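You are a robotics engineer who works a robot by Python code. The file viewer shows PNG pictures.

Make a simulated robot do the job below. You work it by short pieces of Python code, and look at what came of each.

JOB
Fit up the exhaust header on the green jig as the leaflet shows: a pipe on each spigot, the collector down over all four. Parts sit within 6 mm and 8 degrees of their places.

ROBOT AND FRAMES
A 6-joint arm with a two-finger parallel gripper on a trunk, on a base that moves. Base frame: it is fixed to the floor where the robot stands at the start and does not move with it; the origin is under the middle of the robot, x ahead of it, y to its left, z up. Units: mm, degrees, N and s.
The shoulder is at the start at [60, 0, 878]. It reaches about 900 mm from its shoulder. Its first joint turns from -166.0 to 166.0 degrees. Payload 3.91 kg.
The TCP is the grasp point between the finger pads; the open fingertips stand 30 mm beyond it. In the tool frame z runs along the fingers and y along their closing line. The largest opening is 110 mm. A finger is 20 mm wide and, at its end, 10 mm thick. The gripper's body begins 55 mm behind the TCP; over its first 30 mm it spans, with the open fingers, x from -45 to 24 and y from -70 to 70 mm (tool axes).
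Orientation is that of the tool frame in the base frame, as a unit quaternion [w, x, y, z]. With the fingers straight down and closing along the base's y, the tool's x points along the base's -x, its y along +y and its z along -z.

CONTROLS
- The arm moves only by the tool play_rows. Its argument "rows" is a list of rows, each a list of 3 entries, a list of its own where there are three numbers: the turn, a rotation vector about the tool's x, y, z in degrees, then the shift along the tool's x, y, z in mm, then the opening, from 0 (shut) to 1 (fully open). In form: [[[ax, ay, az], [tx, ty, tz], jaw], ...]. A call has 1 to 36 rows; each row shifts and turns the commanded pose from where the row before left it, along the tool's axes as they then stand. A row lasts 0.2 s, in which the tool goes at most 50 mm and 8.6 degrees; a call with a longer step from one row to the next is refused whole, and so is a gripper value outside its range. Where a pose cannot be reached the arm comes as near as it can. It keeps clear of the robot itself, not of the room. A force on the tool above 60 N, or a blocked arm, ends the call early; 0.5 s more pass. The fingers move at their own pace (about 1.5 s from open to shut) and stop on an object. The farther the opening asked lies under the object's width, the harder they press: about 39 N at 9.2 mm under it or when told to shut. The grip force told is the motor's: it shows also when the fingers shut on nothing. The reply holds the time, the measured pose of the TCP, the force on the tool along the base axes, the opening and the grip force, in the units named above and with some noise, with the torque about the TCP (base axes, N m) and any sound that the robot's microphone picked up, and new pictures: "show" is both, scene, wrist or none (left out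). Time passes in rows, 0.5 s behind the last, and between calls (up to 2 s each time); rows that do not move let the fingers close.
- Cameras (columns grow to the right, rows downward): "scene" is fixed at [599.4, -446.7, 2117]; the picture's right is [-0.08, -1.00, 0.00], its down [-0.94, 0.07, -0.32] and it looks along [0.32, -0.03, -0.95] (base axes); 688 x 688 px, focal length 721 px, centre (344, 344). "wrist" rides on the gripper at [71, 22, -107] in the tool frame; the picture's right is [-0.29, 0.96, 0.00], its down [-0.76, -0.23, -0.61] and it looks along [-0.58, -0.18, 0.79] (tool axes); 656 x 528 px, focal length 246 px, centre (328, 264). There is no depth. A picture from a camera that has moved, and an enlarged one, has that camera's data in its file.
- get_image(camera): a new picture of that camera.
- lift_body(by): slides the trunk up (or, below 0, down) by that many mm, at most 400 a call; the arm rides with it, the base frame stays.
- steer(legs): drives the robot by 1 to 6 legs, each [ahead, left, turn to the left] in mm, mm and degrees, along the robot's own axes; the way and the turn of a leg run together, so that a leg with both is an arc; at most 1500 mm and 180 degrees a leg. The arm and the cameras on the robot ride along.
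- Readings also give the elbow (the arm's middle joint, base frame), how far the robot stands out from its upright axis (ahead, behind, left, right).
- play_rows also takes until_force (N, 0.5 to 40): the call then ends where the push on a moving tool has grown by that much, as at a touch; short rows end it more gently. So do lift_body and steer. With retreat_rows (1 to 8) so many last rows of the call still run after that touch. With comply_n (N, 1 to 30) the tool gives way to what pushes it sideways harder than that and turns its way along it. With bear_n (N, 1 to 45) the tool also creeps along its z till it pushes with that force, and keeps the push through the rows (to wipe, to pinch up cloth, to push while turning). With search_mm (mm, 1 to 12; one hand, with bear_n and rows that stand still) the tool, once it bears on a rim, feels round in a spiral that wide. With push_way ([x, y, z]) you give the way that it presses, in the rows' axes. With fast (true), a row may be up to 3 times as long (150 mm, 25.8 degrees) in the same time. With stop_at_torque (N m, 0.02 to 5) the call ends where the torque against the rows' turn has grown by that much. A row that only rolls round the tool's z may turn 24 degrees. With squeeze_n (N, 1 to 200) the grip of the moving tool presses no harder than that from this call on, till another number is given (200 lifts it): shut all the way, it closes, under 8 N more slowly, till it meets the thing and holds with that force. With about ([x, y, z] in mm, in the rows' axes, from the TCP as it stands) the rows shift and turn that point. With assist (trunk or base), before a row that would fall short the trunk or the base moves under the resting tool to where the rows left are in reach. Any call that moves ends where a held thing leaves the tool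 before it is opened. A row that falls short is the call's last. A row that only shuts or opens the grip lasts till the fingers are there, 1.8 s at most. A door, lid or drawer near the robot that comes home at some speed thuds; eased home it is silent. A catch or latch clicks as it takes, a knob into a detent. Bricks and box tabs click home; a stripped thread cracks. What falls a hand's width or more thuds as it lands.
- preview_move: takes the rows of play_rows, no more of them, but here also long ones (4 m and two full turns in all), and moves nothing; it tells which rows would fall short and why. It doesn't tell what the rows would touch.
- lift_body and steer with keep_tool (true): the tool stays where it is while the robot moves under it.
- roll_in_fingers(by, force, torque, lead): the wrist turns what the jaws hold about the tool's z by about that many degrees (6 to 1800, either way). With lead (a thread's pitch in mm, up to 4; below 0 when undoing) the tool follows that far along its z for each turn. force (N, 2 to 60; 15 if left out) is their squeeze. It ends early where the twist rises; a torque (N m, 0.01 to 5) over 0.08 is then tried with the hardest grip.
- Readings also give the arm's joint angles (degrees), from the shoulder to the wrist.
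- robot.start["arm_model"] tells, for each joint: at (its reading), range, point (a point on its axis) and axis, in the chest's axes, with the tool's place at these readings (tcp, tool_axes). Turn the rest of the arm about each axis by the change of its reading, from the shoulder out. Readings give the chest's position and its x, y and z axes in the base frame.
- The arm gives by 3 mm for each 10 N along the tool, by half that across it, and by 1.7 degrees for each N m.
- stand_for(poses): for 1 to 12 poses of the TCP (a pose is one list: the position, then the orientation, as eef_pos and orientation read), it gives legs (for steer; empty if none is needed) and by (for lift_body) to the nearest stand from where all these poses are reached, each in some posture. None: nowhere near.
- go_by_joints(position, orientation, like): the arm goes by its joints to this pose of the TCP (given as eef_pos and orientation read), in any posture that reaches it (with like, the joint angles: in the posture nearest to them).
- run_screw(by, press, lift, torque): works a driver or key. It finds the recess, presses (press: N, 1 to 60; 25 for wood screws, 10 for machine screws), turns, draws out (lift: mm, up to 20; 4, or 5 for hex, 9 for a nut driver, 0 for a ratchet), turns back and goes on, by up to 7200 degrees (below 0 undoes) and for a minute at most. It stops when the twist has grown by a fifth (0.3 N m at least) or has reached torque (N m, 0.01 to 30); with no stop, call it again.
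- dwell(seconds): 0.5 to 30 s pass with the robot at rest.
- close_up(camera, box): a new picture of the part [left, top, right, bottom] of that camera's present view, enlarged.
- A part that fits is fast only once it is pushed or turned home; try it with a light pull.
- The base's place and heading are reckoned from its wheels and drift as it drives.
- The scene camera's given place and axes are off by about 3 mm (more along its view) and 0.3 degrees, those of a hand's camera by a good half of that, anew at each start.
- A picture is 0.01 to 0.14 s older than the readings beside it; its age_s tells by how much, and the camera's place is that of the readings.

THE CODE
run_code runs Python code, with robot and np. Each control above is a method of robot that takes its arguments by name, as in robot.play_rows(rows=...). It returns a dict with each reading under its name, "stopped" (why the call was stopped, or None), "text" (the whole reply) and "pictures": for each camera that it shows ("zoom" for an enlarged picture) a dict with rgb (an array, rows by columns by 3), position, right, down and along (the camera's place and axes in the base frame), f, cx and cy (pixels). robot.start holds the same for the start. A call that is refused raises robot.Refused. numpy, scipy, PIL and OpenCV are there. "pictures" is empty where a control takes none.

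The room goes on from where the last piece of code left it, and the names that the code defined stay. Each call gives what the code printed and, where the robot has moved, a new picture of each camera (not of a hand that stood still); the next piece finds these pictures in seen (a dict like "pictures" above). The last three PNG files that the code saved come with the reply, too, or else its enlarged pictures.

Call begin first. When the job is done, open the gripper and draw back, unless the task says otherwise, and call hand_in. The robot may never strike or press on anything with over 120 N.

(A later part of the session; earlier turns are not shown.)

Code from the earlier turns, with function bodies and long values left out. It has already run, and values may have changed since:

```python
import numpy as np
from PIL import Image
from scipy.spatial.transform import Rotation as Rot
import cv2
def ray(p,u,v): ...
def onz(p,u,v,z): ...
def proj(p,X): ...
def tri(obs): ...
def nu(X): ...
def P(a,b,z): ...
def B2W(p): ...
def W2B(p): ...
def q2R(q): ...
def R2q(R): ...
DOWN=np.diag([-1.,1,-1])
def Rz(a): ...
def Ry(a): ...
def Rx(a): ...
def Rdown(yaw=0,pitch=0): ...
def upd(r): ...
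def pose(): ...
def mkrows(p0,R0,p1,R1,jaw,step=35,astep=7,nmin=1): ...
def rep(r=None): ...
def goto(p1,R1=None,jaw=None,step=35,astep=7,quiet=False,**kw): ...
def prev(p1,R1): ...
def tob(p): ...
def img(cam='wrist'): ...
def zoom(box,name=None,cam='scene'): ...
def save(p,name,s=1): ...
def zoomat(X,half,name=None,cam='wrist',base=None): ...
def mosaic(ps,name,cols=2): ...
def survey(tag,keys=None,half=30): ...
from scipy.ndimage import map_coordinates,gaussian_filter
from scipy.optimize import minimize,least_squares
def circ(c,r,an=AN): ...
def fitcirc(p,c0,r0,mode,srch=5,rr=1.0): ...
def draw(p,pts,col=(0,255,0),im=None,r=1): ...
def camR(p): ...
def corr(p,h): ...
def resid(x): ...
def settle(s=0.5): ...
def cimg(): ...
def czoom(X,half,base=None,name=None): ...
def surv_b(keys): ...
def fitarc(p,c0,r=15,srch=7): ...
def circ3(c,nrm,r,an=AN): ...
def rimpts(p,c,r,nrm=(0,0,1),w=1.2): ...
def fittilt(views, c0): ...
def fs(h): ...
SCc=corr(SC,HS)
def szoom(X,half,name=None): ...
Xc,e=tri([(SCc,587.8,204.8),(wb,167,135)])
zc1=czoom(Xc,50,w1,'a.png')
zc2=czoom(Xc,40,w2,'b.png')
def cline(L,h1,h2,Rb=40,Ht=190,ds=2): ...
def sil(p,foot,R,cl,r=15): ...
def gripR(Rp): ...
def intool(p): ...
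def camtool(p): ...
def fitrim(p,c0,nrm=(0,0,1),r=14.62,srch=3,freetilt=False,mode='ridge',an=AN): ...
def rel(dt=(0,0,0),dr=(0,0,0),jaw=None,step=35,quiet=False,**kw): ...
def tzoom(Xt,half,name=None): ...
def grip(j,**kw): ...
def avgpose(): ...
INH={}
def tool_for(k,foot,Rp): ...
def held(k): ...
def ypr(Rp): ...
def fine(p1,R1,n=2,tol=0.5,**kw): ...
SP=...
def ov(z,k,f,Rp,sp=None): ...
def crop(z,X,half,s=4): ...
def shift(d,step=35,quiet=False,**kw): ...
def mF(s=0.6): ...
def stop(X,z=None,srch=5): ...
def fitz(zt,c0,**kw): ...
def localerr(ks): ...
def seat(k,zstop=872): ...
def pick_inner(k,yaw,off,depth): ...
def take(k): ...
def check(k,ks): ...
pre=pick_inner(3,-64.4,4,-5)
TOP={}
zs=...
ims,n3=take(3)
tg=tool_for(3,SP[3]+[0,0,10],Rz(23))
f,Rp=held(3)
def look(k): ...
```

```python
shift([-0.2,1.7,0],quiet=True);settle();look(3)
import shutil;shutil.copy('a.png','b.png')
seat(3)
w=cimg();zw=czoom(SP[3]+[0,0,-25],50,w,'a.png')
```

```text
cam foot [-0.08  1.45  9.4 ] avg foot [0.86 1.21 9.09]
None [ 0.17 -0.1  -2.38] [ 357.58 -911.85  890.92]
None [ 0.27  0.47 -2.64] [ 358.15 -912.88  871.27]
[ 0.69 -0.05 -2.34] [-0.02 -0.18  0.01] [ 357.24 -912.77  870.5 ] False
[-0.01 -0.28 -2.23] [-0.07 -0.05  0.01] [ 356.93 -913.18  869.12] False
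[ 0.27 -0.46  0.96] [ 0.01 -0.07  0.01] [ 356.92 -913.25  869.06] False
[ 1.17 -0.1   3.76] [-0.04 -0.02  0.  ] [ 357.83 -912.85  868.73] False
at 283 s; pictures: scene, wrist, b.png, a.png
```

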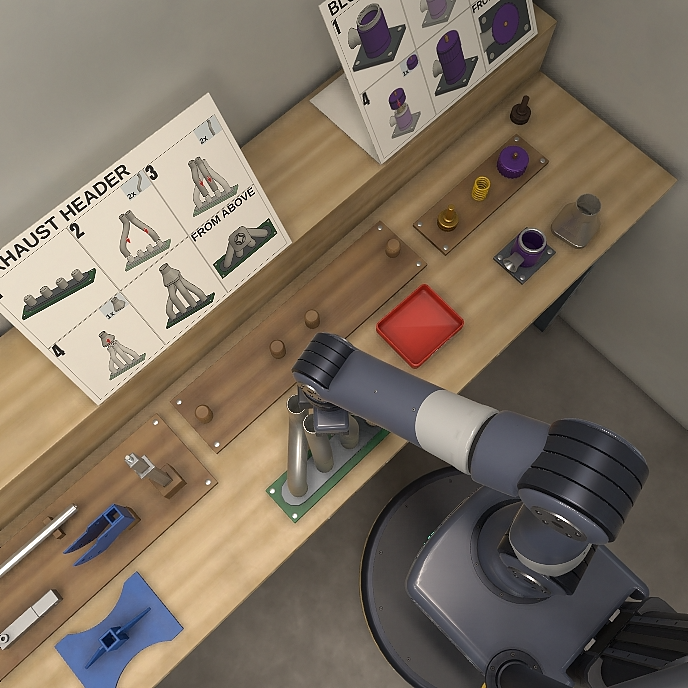

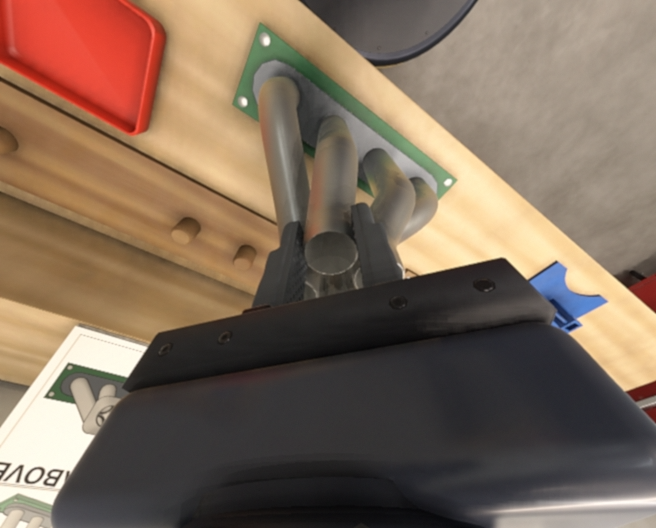

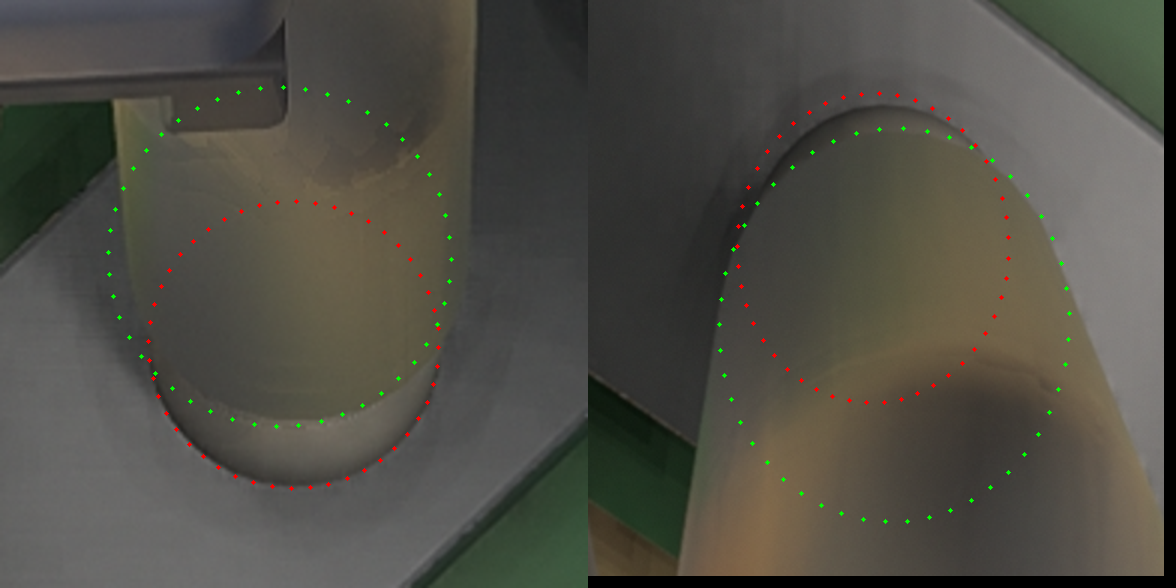

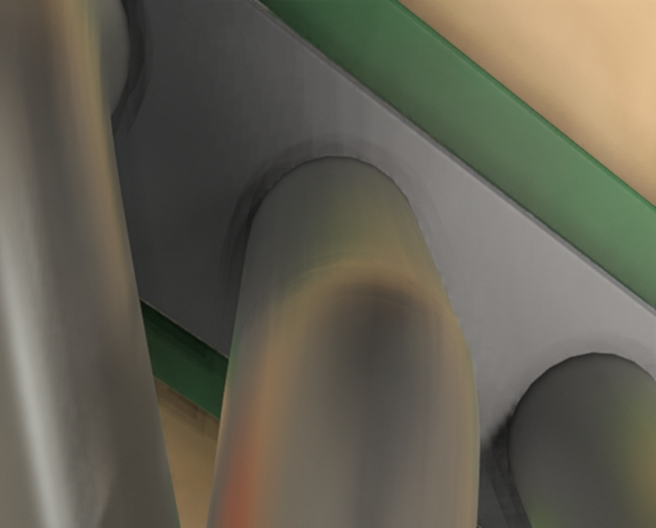

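```python
shift([0,0,1.0],quiet=True)
grip(0.33);grip(0.37)
shift([0,0,70],step=8,until_force=5)
goto([400,-1150,1150],Rdown(30),jaw=0.8)
goto([345,-1400,1120],Rdown(0));settle()
def tops():
    for k,X in ((1,[426.3,-868.2,1058]),(4,[428,-901.6,1058]),(2,[387,-866,1060]),(3,[386.7,-901.5,1060])):
        c,rad,s,zs=stop(X);TOP[k]=c;print('top',k,c,round(rad,2),round(s,2),'L',np.linalg.norm((c-SP[k])[:2]).round(1))
    return szoom([405,-884,1040],60)
zs=tops()
wc=cimg();zc3=czoom(Xc+[0,0,-55],70,wc)
mosaic([zs,zc3],'a.png')
```

```text
t 284.0 p [ 384.39 -902.21 1061.7 ] yaw,pitch,roll [48.92 -0.41  0.07] F [-0.06  0.56  0.1 ] T [-0.03 -0.02 -0.01] w 36.2 gf 0.0 stop None
    mean force: [0.19, 0.08, 0.19] | joint angles: [-12.5, 15.7, 0.0, 98.5, -0.1, 66.1, -36.1] | joints allow a turn about the tool's z of: [200.0, -130.0]
t 285.2 p [ 384.12 -902.38 1061.4 ] yaw,pitch,roll [48.92 -0.41  0.07] F [-0.13 -0.15 -0.2 ] T [-0.01 -0.   -0.01] w 40.4 gf 0.0 stop None
    mean force: [0.07, 0.14, 0.11] | joint angles: [-12.5, 15.7, 0.0, 98.5, -0.2, 66.1, -36.0] | joints allow a turn about the tool's z of: [200.0, -130.0]
t 288.4 p [ 384.42 -902.49 1133.9 ] yaw,pitch,roll [48.92 -0.41  0.07] F [ 0.08  0.58 -0.2 ] T [-0.    0.01  0.  ] w 40.4 gf 0.2 stop None
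    joint angles: [-12.5, 11.2, 0.0, 90.8, -0.1, 78.3, -36.0] | joints allow a turn about the tool's z of: [200.0, -130.0]
t 291.0 p [  401.2  -1150.39  1148.  ] yaw,pitch,roll [30.34 -0.16 -0.03] F [ 0.65 -0.15  0.8 ] T [0.01 0.   0.04] w 87.6 gf 0.2 stop None
    joint angles: [24.7, 17.1, 0.0, 81.2, 0.0, 81.7, -54.7] | joints allow a turn about the tool's z of: [220.0, -110.0]
t 293.8 p [  344.17 -1400.53  1119.5 ] yaw,pitch,roll [-0.04  0.29  0.14] F [ 0.53  0.34 -0.4 ] T [ 0.04 -0.    0.  ] w 87.6 gf 0.2 stop None
    joint angles: [53.6, 36.0, 0.0, 59.5, 0.3, 84.5, -53.3] | joints allow a turn about the tool's z of: [220.0, -120.0]
top 1 [ 426.25 -868.17 1058.  ] 14.63 1.0 L 100.5
top 4 [ 429.04 -901.66 1058.  ] 14.6 1.0 L 101.0
top 2 [ 386.92 -865.79 1060.  ] 14.62 1.0 L 30.9
top 3 [ 386.85 -900.69 1060.  ] 14.64 1.0 L 31.4
at 294 s; pictures: scene, wrist, a.png
```

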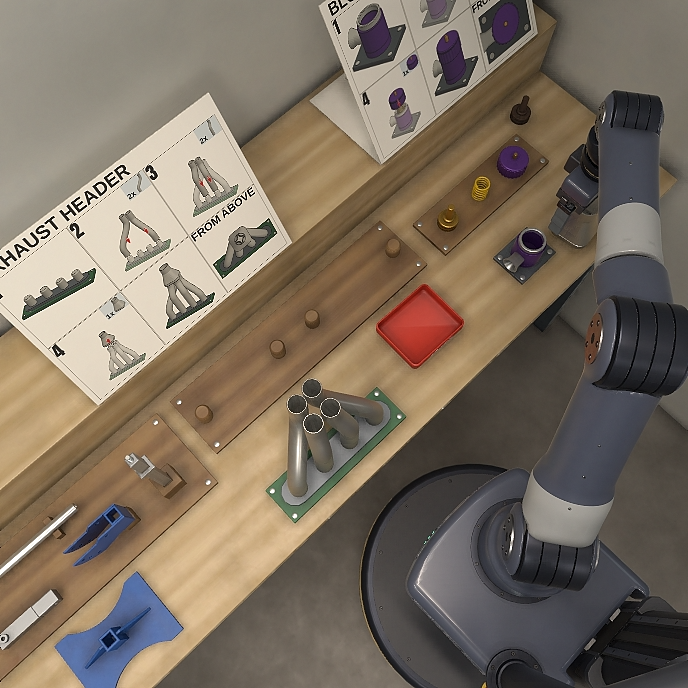

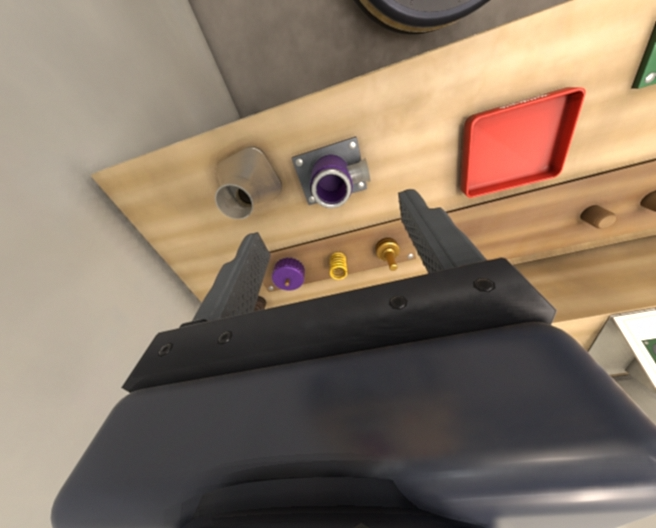

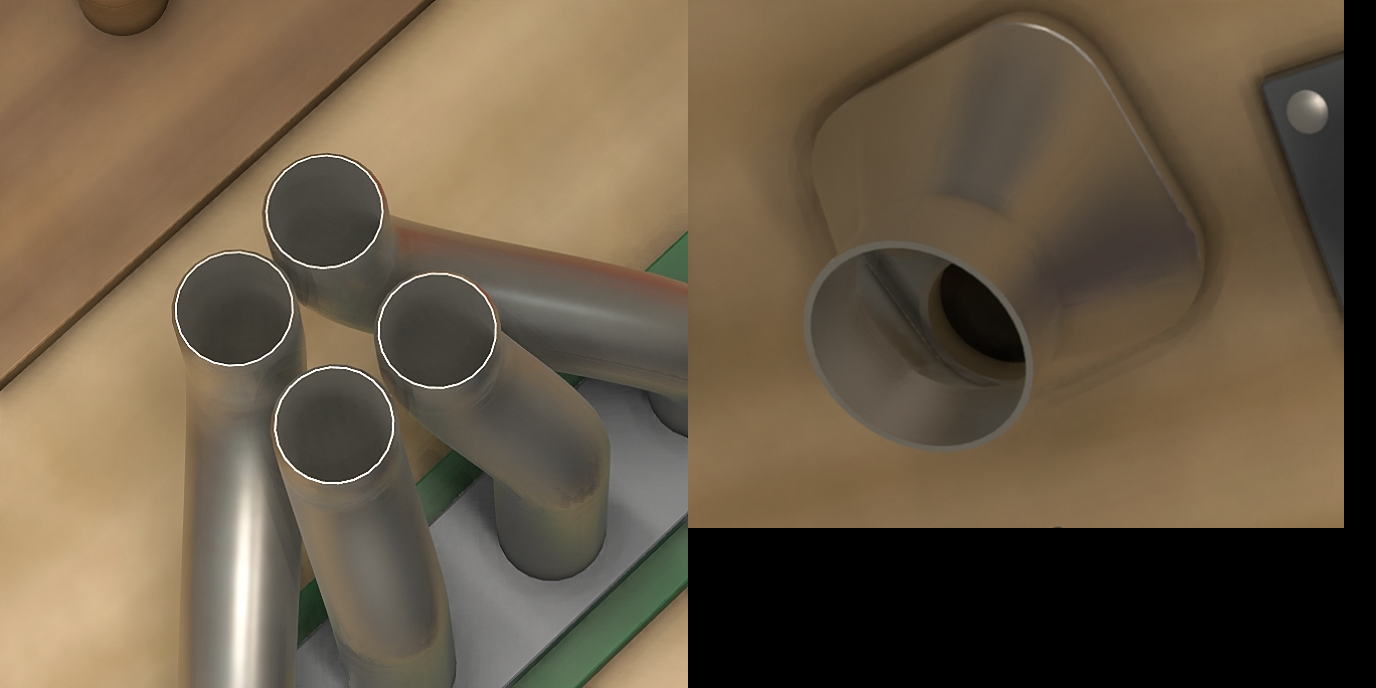

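```python
def rect(p,c,half,s=8,yaw=0):
    N=int(2*half*s);g=(np.arange(N)+.5)/s-half
    A,Bm=np.meshgrid(g,g)   # picture: up=+X, right=-Y
    X=np.asarray(c)+(np.stack([-Bm,-A,0*A],-1)@Rz(yaw).T)
    uv=proj(p,X).astype(np.float32)-.5
    return dict(rgb=cv2.remap(p['rgb'],uv[...,0],uv[...,1],cv2.INTER_CUBIC))
goto([380,-1400,1080],Rdown(70));settle();wd=cimg();zc4=czoom(Xc+[0,0,-55],60,wd)
goto([330,-1330,1100],Rdown(0));settle();zc5=szoom(Xc+[0,0,-55],70);we=cimg();zc6=czoom(Xc+[0,0,-55],90,we)
ob=[]
for z in (zc3,zc4,zc5,zc6):
    c,rad,s=fitcirc(z,Xc,22,'ridge',srch=3,rr=1.5);print(c,rad,s);ob.append((z,*proj(z,c)))
print(tri(ob))
mosaic([zc4,zc6,rect(zc1,[Xc[0],Xc[1],885],45,6),rect(zc2,[Xc[0],Xc[1],885],45,6)],'a.png')
save(zc5,'b.png')
```

```text
t 296.9 p [  381.59 -1398.86  1079.7 ] yaw,pitch,roll [70.17  0.16 -0.03] F [-0.45  0.24 -0.1 ] T [0.02 0.01 0.  ] w 87.6 gf 0.1 stop None
    joint angles: [50.4, 41.2, 0.0, 58.0, 0.1, 81.0, -120.1] | joints allow a turn about the tool's z of: [290.0, -50.0]
t 300.0 p [  329.91 -1330.32  1100.5 ] yaw,pitch,roll [-0.29 -0.11  0.04] F [0.13 0.15 0.6 ] T [0.   0.04 0.  ] w 87.6 gf 0.0 stop None
    joint angles: [49.6, 26.8, 0.0, 76.7, 0.0, 76.5, -48.9] | joints allow a turn about the tool's z of: [220.0, -120.0]
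[  353.31 -1512.05   962.42] 21.868863184297343 0.3077181312809016
[  356.28 -1506.96   962.42] 22.085017999195493 0.08735965553690267
[  353.98 -1512.45   962.42] 22.803438951412744 0.02786459575681086
[  358.31 -1512.54   962.42] 21.55363867738555 0.031182172134870716
(array([  353.52, -1506.47,   970.58]), [3.1, 2.4, 0.9, 1.6])
at 300 s; pictures: scene, wrist, a.png, b.png
```

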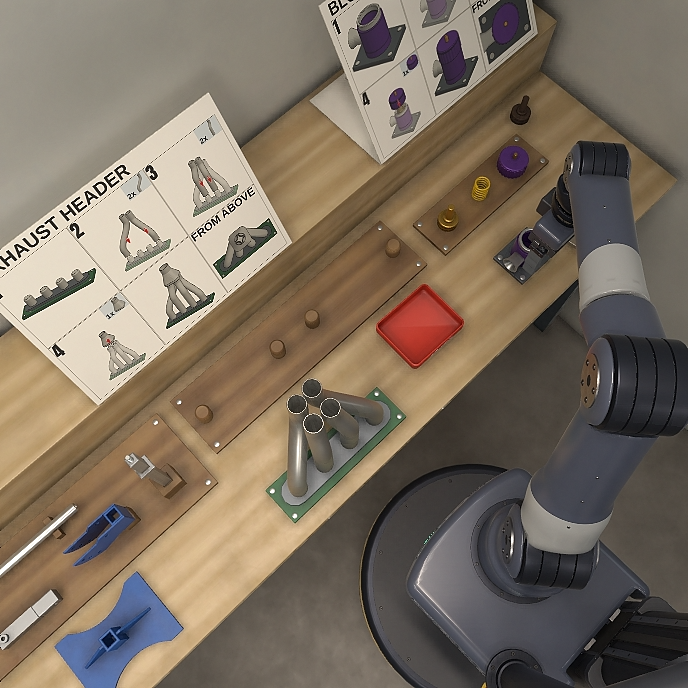

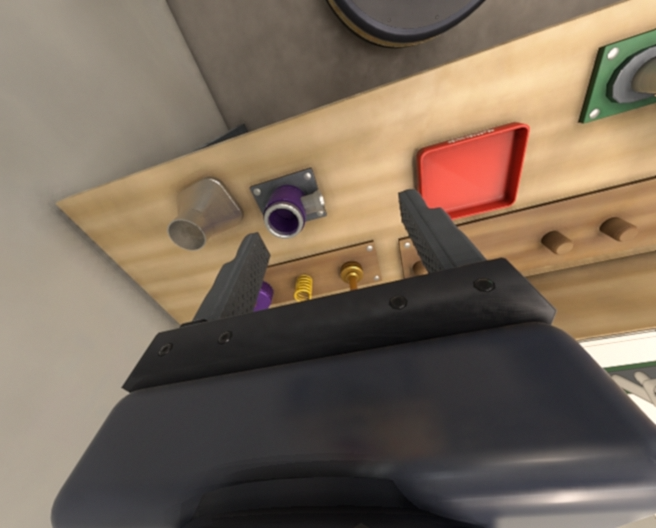

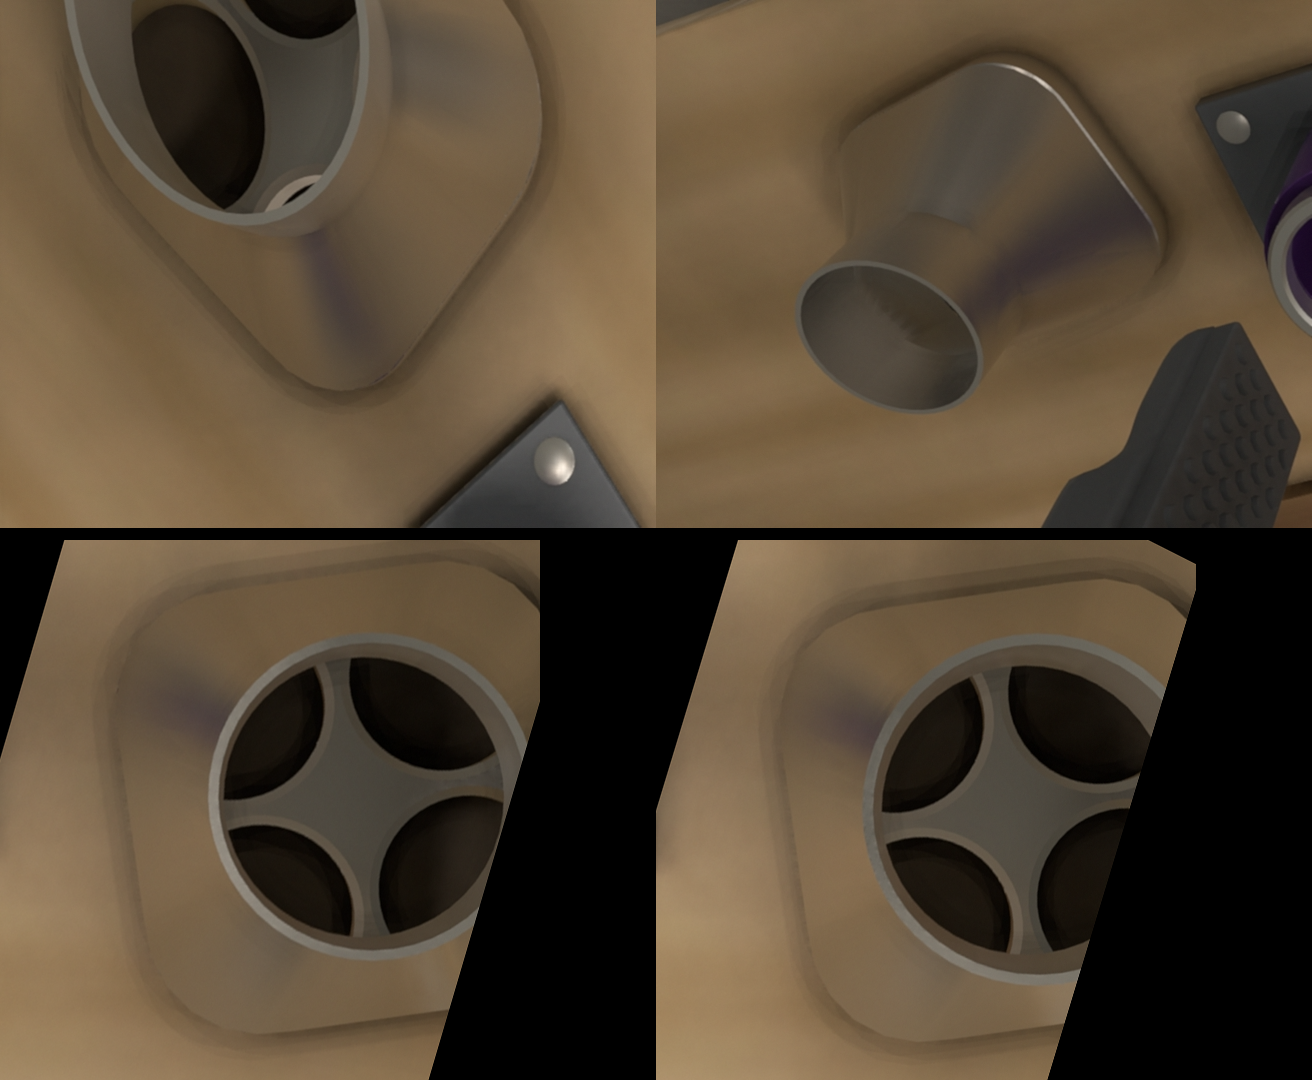

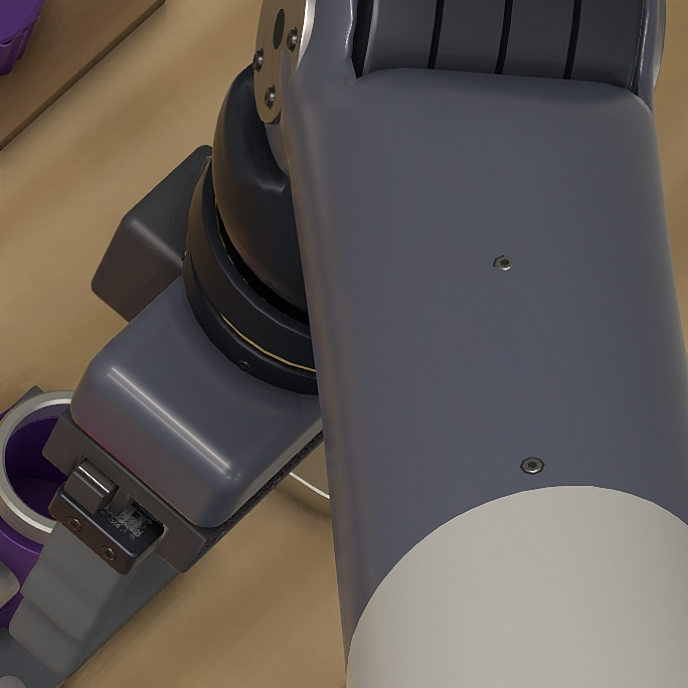

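```python
X0,e=tri([(zc3,230,346),(zc6,233,337),(zc1,*proj(zc1,[358.9,-1526.7,885]))]);print(X0,e)
def fitband(p,c0,r0,srch=3):
    g=[gaussian_filter(ch,1.0) for ch in np.moveaxis(np.log(p['rgb'].astype(float)+10),2,0)]
    gg=g[2]*2-g[0]     # the rim is bright and grey against brown
    Hh,Ww=gg.shape
    def S(c,r):
        uv=proj(p,circ(c,r));return map_coordinates(gg,[uv[:,1]-0.5,uv[:,0]-0.5],order=1,mode='nearest')
    def score(x):
        c=[x[0],x[1],c0[2]];r=x[2];v=S(c,r-.35)+S(c,r+.35)-S(c,r-1.15)-S(c,r+1.15);return -np.mean(np.tanh(v/0.5))
    G=np.arange(-srch,srch+.1,.5)
    x0=np.array(min((score([c0[0]+dx,c0[1]+dy,r0+dr]),c0[0]+dx,c0[1]+dy,r0+dr) for dx in G for dy in G for dr in np.arange(-1,1.1,.5))[1:])
    s=minimize(score,x0,method='Nelder-Mead',options=dict(initial_simplex=x0+np.vstack([np.zeros(3),0.3*np.eye(3)]),xatol=.01,fatol=1e-5))
    return np.array([s.x[0],s.x[1],c0[2]]),s.x[2],-s.fun
ob=[];ims=[]
for z in (zc1,zc2,zc3,zc4,zc6):
    c,rad,s=fitband(z,X0,22);print(c,round(rad,2),round(s,2));ob.append((z,*proj(z,c)));ims.append(dict(rgb=draw(z,circ(c,rad)[::3],r=2)))
XC,e=tri(ob);print(XC,e)
print('table',tri([(wc,92,177),(SCc,677,180),(we,56,204)]))
mosaic(ims,'a.png',3)
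```

```text
[  358.08 -1524.54   938.16] [0.3, 0.4, 0.7]
[  358.64 -1524.32   938.16] 22.42 0.82
[  356.45 -1525.15   938.16] 22.46 0.7
[  359.01 -1525.13   938.16] 22.42 0.92
[  357.77 -1525.38   938.16] 22.44 0.58
[  358.74 -1524.97   938.16] 22.3 0.85
[  357.93 -1524.57   939.45] [0.8, 1.6, 0.7, 0.5, 0.6]
table (array([  286.43, -1762.66,   843.16]), [0.9, 0.3, 0.8])
at 300 s; pictures: a.png
```

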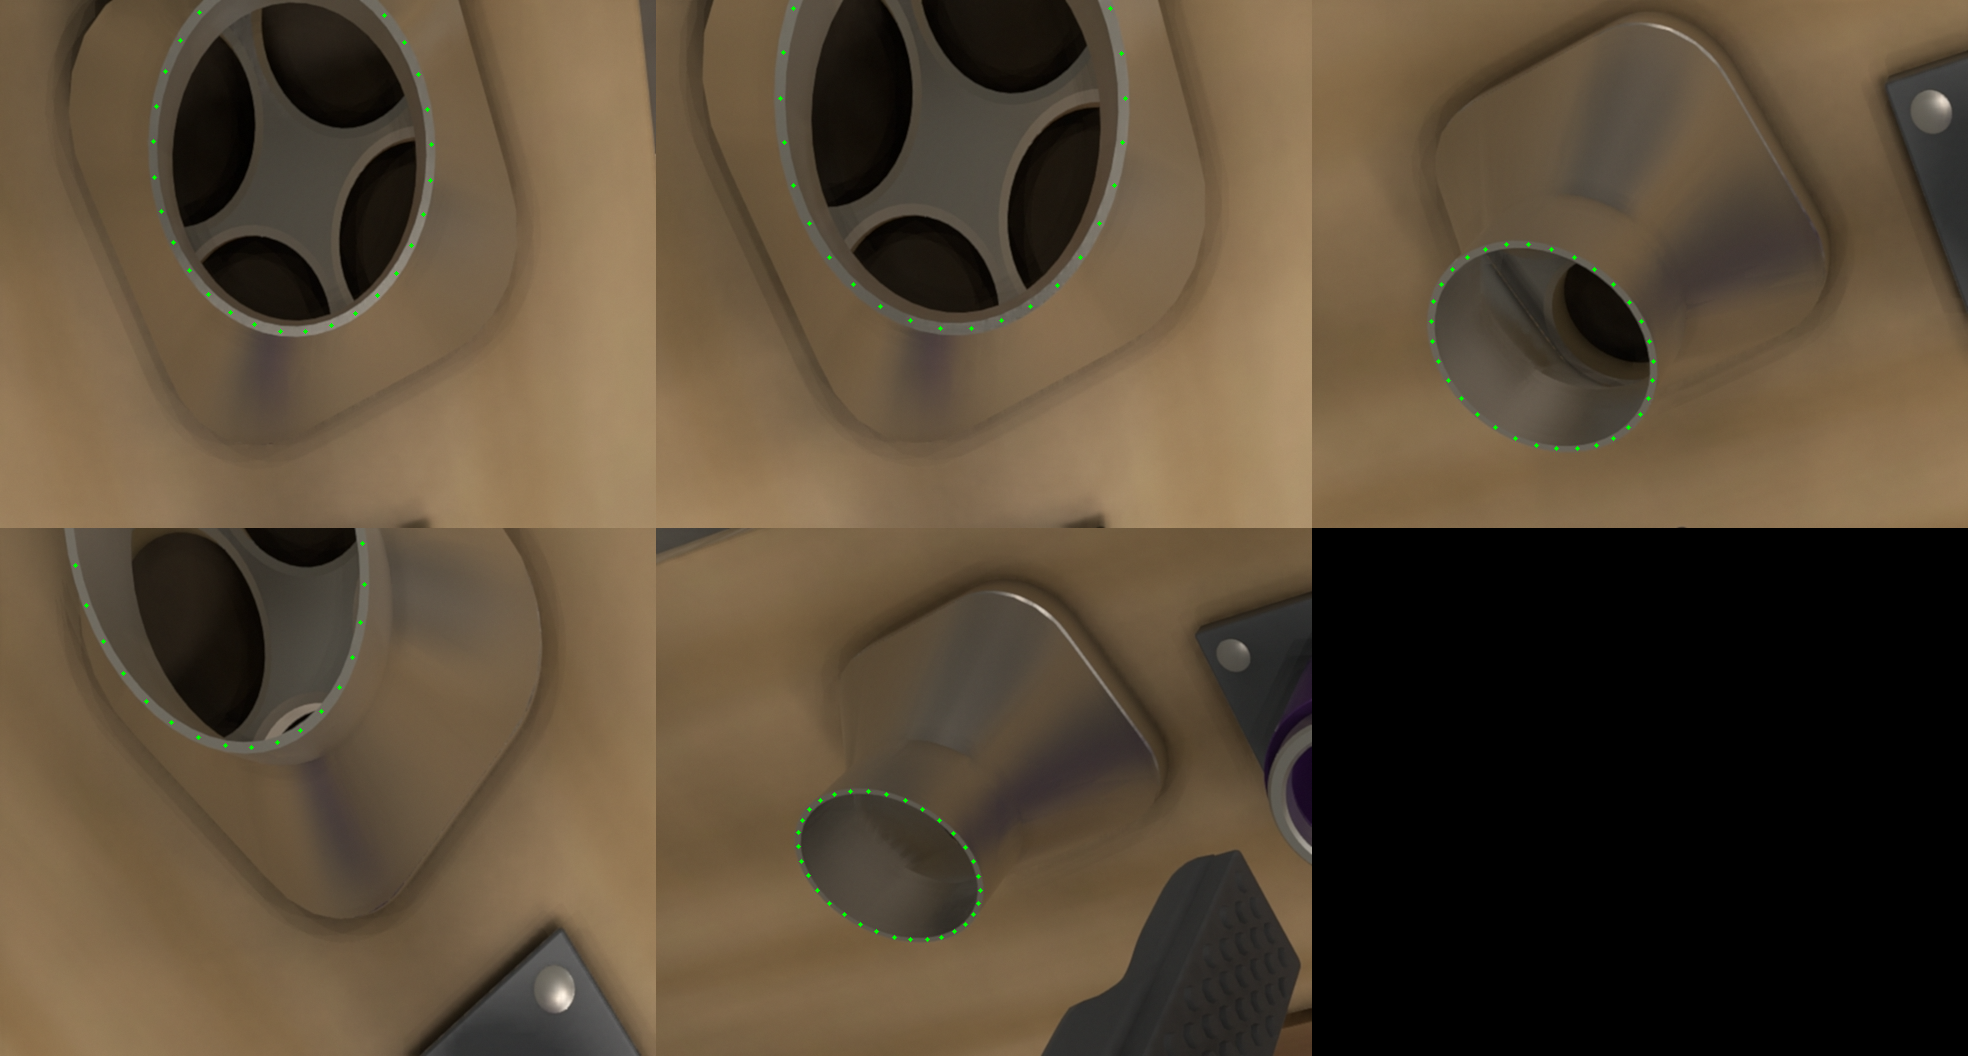

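```python
def rsq(h,r,z,nn=8):
    pts=[]
    for q,(sx,sy) in enumerate([(1,1),(-1,1),(-1,-1),(1,-1)]):
        for t in np.linspace(0,np.pi/2,nn): pts.append([sx*(h-r)+r*np.cos(t+q*np.pi/2),sy*(h-r)+r*np.sin(t+q*np.pi/2),z])
    pts=np.array(pts);mid=[pts[i*nn-1]*(1-s)+pts[i*nn]*s for i in range(4) for s in (.25,.5,.75)]
    return np.vstack([pts,mid])
def fitholes(z,c,zpl,yaw):
    g=gaussian_filter(np.log(z['rgb'].astype(float).mean(2)+10),1.0)
    def pts(x,dr):
        out=[]
        for q in range(4):
            a=np.radians(45+90*q);cc=np.array([np.cos(a),np.sin(a),0])*x[3]/np.sqrt(2)
            out.append(circ(cc,x[4]+dr,a+np.pi+np.linspace(-.8,.8,15)))
        return np.vstack(out)@Rz(x[2]).T+[x[0],x[1],zpl]
    def S(x,dr):
        uv=proj(z,pts(x,dr));return map_coordinates(g,[uv[:,1]-.5,uv[:,0]-.5],order=1,mode='nearest')
    x=np.array([c[0],c[1],yaw,35.5,15.0])
    for w in (1.5,.8,.4):
        x=minimize(lambda x:-np.mean(np.tanh((S(x,w)-S(x,-w))/1.0)),x,method='Nelder-Mead',options=dict(initial_simplex=x+np.vstack([np.zeros(5),0.7*np.eye(5)]),maxiter=3000)).x
    return x,pts(x,0)
ims=[]
for z in (zc1,zc2):
    for zpl in (862,868,874):
        x,pt=fitholes(z,XC,zpl,7.7);print(zpl,x)
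    ims.append(dict(rgb=draw(z,pt,r=1)))
for z in (zc3,zc4,zc6):
    im=z['rgb'].copy();B=np.array([XC[0],XC[1],0])
    draw(z,rsq(39,21,850)@Rz(7.7).T+B,(255,0,0),im);draw(z,rsq(39,21,866)@Rz(7.7).T+B,(0,255,0),im)
    draw(z,circ([XC[0],XC[1],917],23)[::3],(0,255,255),im)
    for sx in(-1,1):
        for sy in(-1,1): draw(z,circ([sx*17.75,sy*17.75,868],15)[::4]@Rz(7.7).T+B,(255,255,0),im)
    ims.append(dict(rgb=im))
mosaic(ims,'a.png',3)
```

```text
862 [  358.86 -1524.36     7.95    37.73    16.38]
868 [  358.84 -1524.13     7.94    37.11    16.11]
874 [  358.82 -1523.9      7.94    36.46    15.82]
862 [  356.73 -1525.05     7.97    37.51    16.26]
868 [  356.7  -1524.76     7.98    36.89    16.04]
874 [  356.68 -1524.49     7.96    35.89    15.57]
at 300 s; pictures: a.png
```

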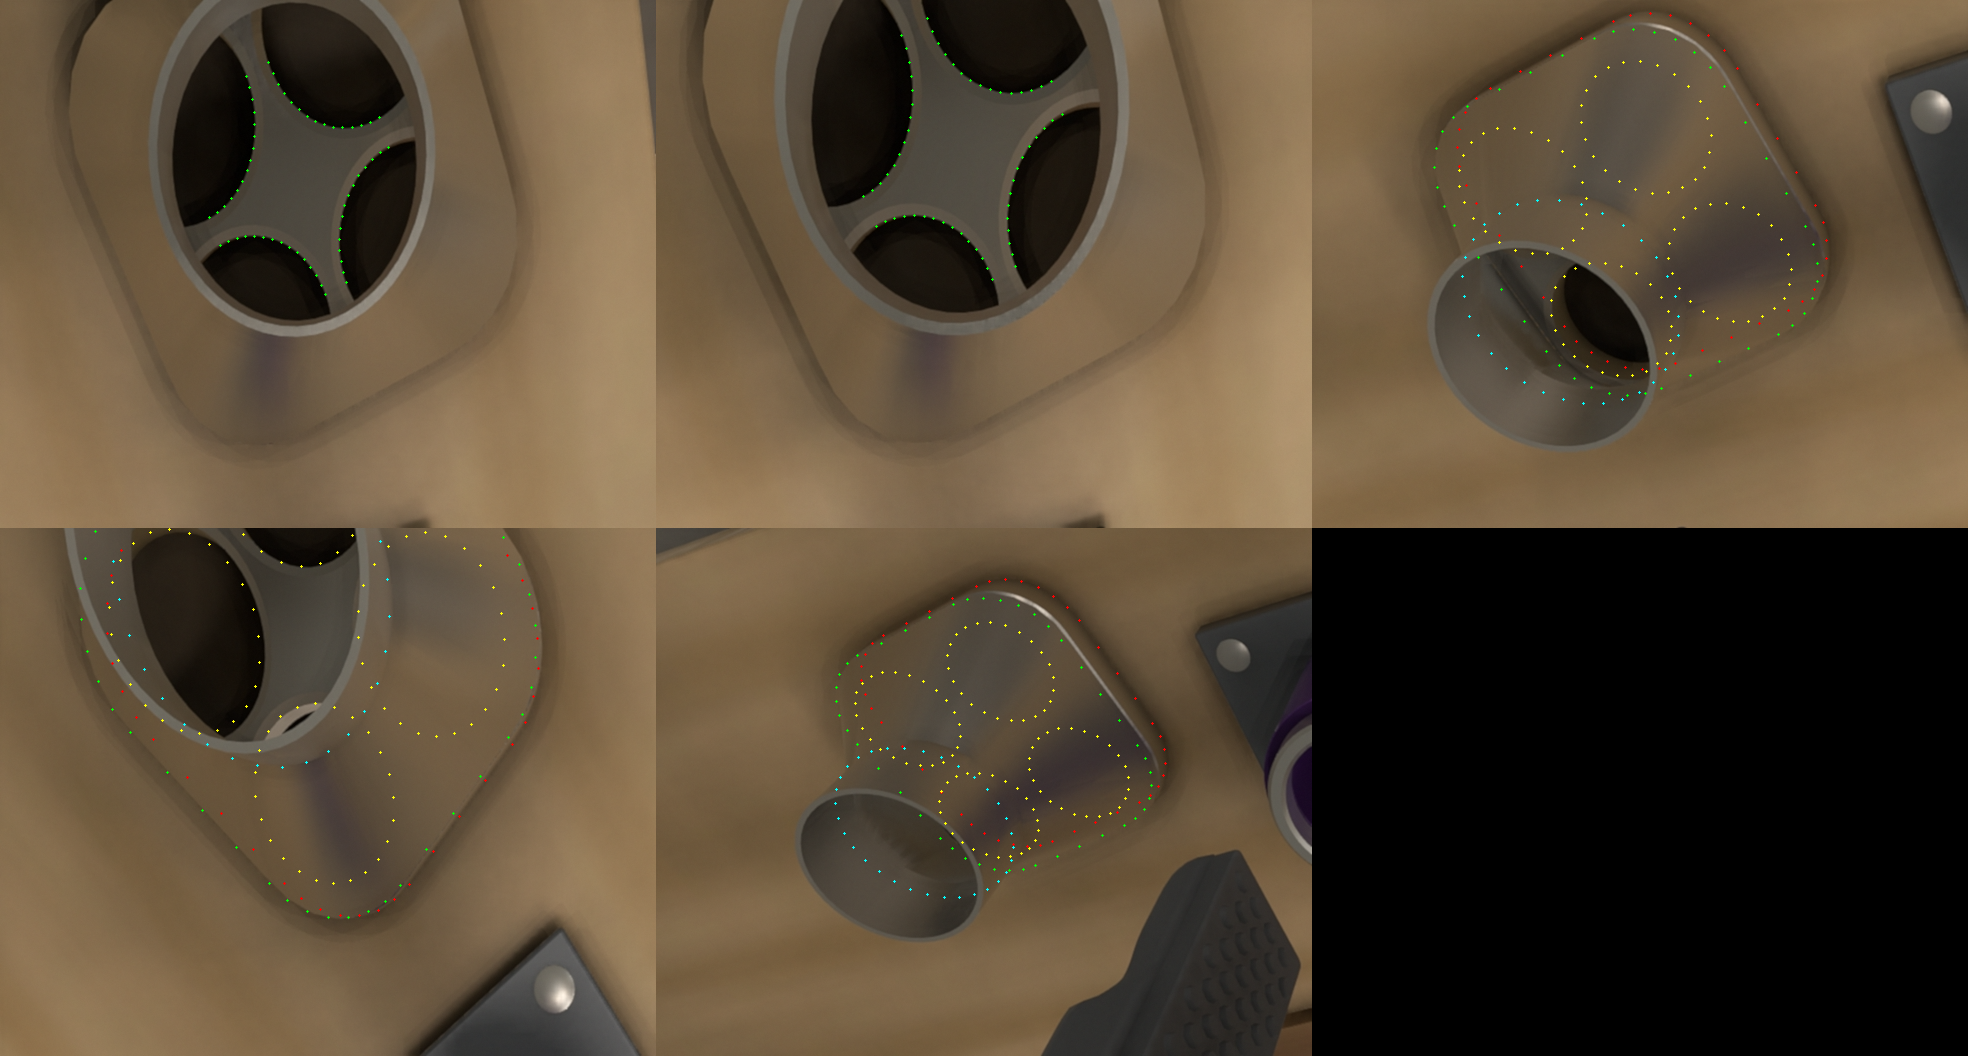

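```python
XC=np.array([358.0,-1524.6,939.4]);R1=Rdown(7.95)
goto(XC+[0,0,110],R1,jaw=0.65)
tg=(XC+[0,0,45],R1);goto(*tg,step=10,until_force=4);fine(*tg)
def rimC(c0,half=38):
    zt,zw=tzoom(c0,half);c,rad,s=fitband(zt,np.asarray(c0,float),22.35);print('rim in tool',c,round(rad,2),round(s,2));return c,zt,rad
p,R=avgpose();c0=R.T@(XC-p);print(c0)
c,zt,rad=rimC(c0);Image.fromarray(draw(zt,circ(c,rad)[::3],r=2)).save('a.png')
```

```text
t 302.2 p [  358.14 -1523.5   1048.3 ] yaw,pitch,roll [ 8.09 -0.12  0.3 ] F [-0.64 -1.41  0.7 ] T [-0.01  0.02  0.  ] w 71.3 gf 0.1 stop None
    joint angles: [59.1, 59.1, 0.0, 31.4, 0.0, 89.7, -66.9] | joints allow a turn about the tool's z of: [240.0, -100.0]
t 305.1 p [  358.79 -1525.71   984.7 ] yaw,pitch,roll [ 7.99  0.31 -0.14] F [ 0.01 -0.14 -1.  ] T [ 0.01  0.03 -0.01] w 71.3 gf 0.1 stop None
    joint angles: [59.3, 61.7, 0.0, 37.7, 0.1, 80.4, -67.0] | joints allow a turn about the tool's z of: [240.0, -100.0]
fine err [0.54 0.55 0.68] [-0.45  0.21  0.17]
[ 0.4  -0.13 45.69]
rim in tool [ 0.32  0.31 45.69] 22.27 0.89
at 308 s; pictures: scene, wrist, a.png
```

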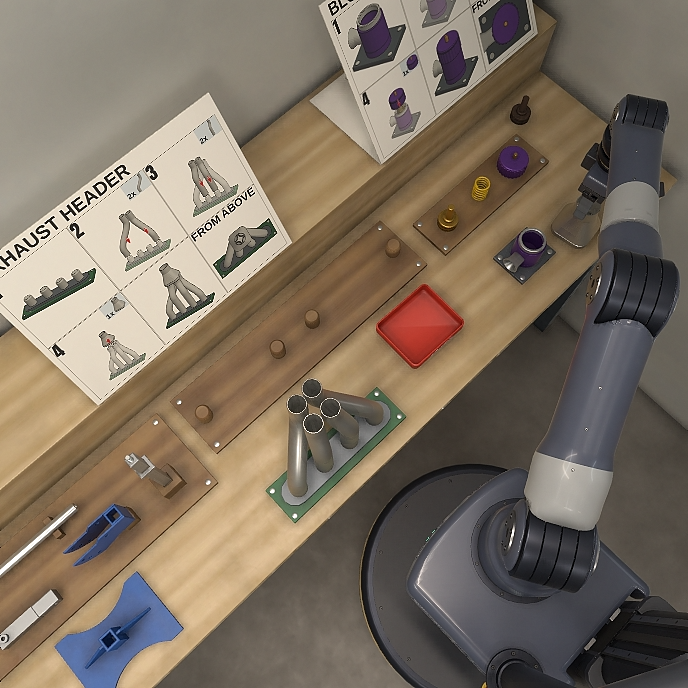

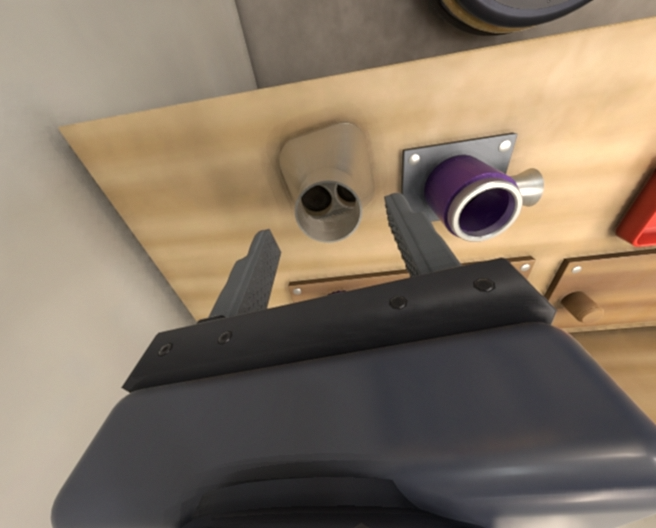

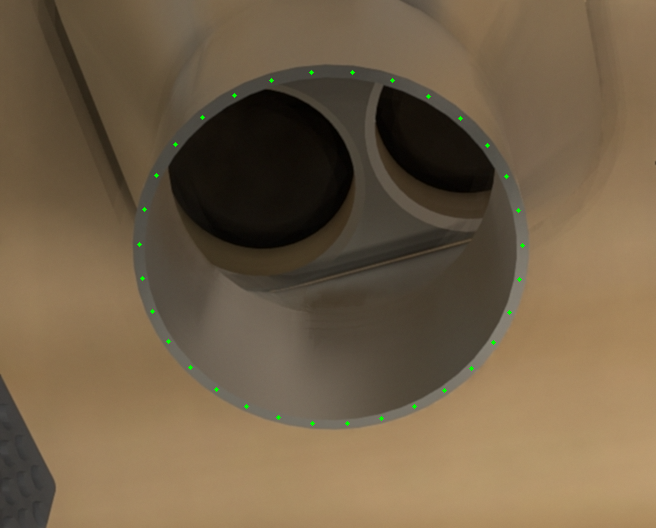

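```python
goto(pose()[0]+(XC+[0,0,10]-avgpose()[0]),pose()[1]@avgpose()[1].T@R1,step=8,until_force=4);settle()
p,R=avgpose();c0=R.T@(XC-p);print(c0);c,zt,rad=rimC(c0)
if abs(c[0])>0.8 or abs(c[1])>0.8: rel([c[0],c[1],0],quiet=True);settle()
grip(0.47);grip(0.0,squeeze_n=200)
settle();p,R=avgpose();c0=R.T@(XC-p);print(c0);c,zt,rad=rimC(c0)
RC=R.T@Rz(7.95);print(np.degrees(Rot.from_matrix(RC@DOWN).as_rotvec()))
a=tzoom([10,0,60],65)[0]
shift([0,0,40],step=6,until_force=12);print(mF())
c,zt,rad=rimC(c0)
b=tzoom([10,0,60],65)[0]
INH['C']=(c+RC@[0,0,-89.6],RC)
def colov(z,base,Rc):
    im=z['rgb'].copy()
    draw(z,rsq(39,21,0)@Rc.T+base,(255,0,0),im);draw(z,rsq(39,21,10)@Rc.T+base,(0,255,0),im)
    draw(z,circ([0,0,89.6],22.3)[::3]@Rc.T+base,(0,255,255),im);return dict(rgb=im)
mosaic([colov(a,*INH['C']),colov(b,*INH['C'])],'a.png')
```

```text
t 309.4 p [  358.22 -1524.98   949.5 ] yaw,pitch,roll [ 8.09 -0.18  0.45] F [ 0.3  -0.11 -0.3 ] T [-0.02 -0.02 -0.02] w 71.3 gf 0.0 stop None
    joint angles: [59.2, 63.7, 0.0, 39.7, 0.0, 76.9, -66.9] | joints allow a turn about the tool's z of: [230.0, -100.0]
[ 0.17 -0.54 10.6 ]
rim in tool [-0.39 -0.44 10.6 ] 22.25 0.76
t 311.3 p [  358.41 -1523.97   950.5 ] yaw,pitch,roll [ 7.62 -0.18  0.45] F [-0.25  0.33 -0.2 ] T [ 0.   -0.01 -0.01] w 51.7 gf 0.1 stop None
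    mean force: [0.01, -0.04, -0.1] | joint angles: [59.1, 63.7, 0.0, 39.7, 0.0, 77.0, -66.4] | joints allow a turn about the tool's z of: [230.0, -100.0]
t 312.5 p [  357.88 -1523.66   948.8 ] yaw,pitch,roll [ 7.47 -0.01  0.26] F [ 0.26 -0.47  0.2 ] T [0.05 0.04 0.02] w 45.4 gf 38.0 stop None
    mean force: [0.29, 0.3, 0.06] | joint angles: [59.2, 63.5, 0.0, 40.1, 0.1, 76.6, -66.4] | joints allow a turn about the tool's z of: [230.0, -100.0]
[-0.6  -0.71  9.42]
rim in tool [0.46 0.49 9.42] 22.04 0.56
[ 0.24 -0.02 -0.44]
t 315.1 p [  357.27 -1524.72   989.7 ] yaw,pitch,roll [7.47 0.05 0.11] F [-0.52  0.94 -1.9 ] T [-0.   -0.02 -0.01] w 45.4 gf 38.4 stop None
    joint angles: [59.2, 61.2, 0.0, 37.4, 0.1, 81.6, -66.4] | joints allow a turn about the tool's z of: [230.0, -100.0]
[ 0.5  -0.06 -2.84]
rim in tool [-0.58  0.23  9.42] 21.36 0.53
at 316 s; pictures: scene, wrist, a.png
```

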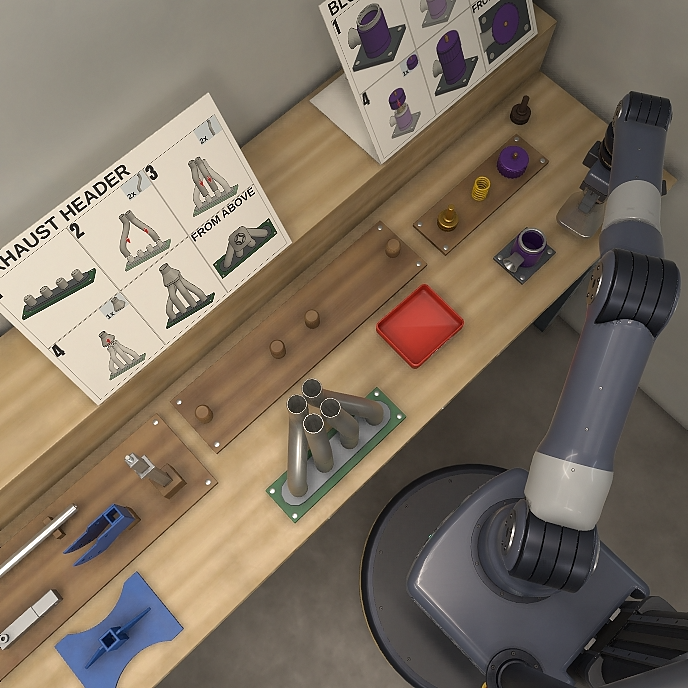

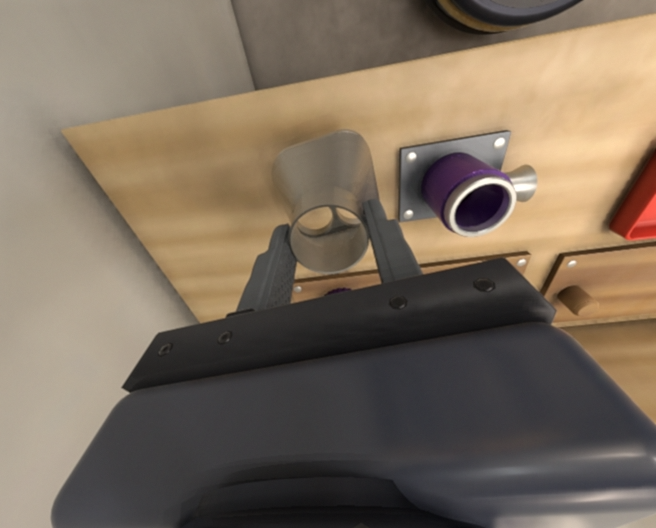

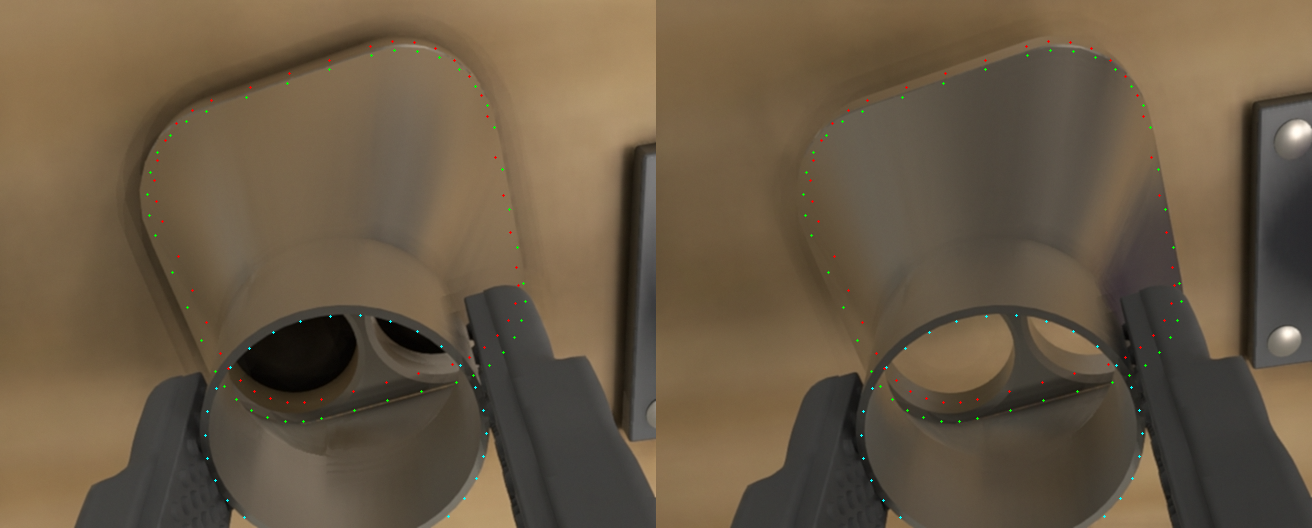

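```python
INH['C']=(np.array([0.0,-0.1,9.9])+RC@[0,0,-89.6],RC)
goto(*tool_for('C',[358,-1480,1010],Rz(5)),step=20)
goto(*tool_for('C',[380,-1300,1105],Rz(0)),step=25)
goto(*tool_for('C',[407.7,-884,1105],Rz(-0.3)),step=25)
tg=tool_for('C',[407.7,-883.8,1080],Rz(-0.3));goto(*tg,step=6,until_force=4);fine(*tg)
def lookC():
    w=cimg();p,R=camtool(w);bw,Rw=p+R@INH['C'][0],R@INH['C'][1];b,Rb=held('C');print('cam',bw,ypr(Rw),'avg',b,ypr(Rb))
    zs=szoom([405,-884,1060],60);zw=czoom(bw+[-15,0,10],65,w);z2=czoom(bw+[20,0,10],35,w)
    out=[]
    for z,bb,RR in ((zs,b,Rb),(zw,bw,Rw),(z2,bw,Rw)):
        im=colov(z,bb,RR)['rgb']
        for k in TOP: draw(z,circ(TOP[k],14.6)[::3],(255,255,0),im)
        out.append(dict(rgb=im))
    mosaic(out+[z2],'a.png');return zs,zw,z2
L=lookC()
```

```text
t 317.6 p [  357.39 -1481.01  1110.  ] yaw,pitch,roll [ 5.01 -0.19  0.45] F [-0.06 -0.08 -3.  ] T [-0.01 -0.   -0.04] w 45.4 gf 38.4 stop None
    joint angles: [57.1, 49.9, 0.0, 37.7, 0.0, 92.7, -61.7] | joints allow a turn about the tool's z of: [230.0, -110.0]
t 320.0 p [  381.41 -1298.82  1204.5 ] yaw,pitch,roll [-0.51  0.04  0.47] F [-0.34 -0.11 -2.8 ] T [-0.01 -0.03  0.01] w 45.4 gf 38.7 stop None
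    joint angles: [42.5, 26.4, 0.0, 59.1, 0.3, 94.7, -41.6] | joints allow a turn about the tool's z of: [210.0, -130.0]
t 324.6 p [ 408.  -886.  1201.9] yaw,pitch,roll [-1.02 -0.11  0.04] F [-0.97 -0.24 -2.7 ] T [-0.02 -0.01  0.03] w 45.4 gf 38.4 stop None
    joint angles: [-14.1, 13.1, 0.0, 76.6, 0.0, 90.3, 15.5] | joints allow a turn about the tool's z of: [150.0, -180.0]
t 325.9 p [ 408.48 -883.67 1180.4 ] yaw,pitch,roll [-0.51 -0.15 -0.07] F [-0.32  0.39 -2.4 ] T [0.01 0.01 0.01] w 45.4 gf 39.0 stop None
    joint angles: [-14.4, 13.7, 0.0, 79.8, 0.0, 86.6, 15.3] | joints allow a turn about the tool's z of: [150.0, -180.0]
fine err [-0.57  0.41  0.95] [ 0.37  0.15 -0.26]
cam [ 406.1  -883.03 1081.49] [-0.55  0.16  0.43] avg [ 406.87 -882.75 1080.95] [-0.56  0.16  0.37]
at 328 s; pictures: scene, wrist, a.png
```

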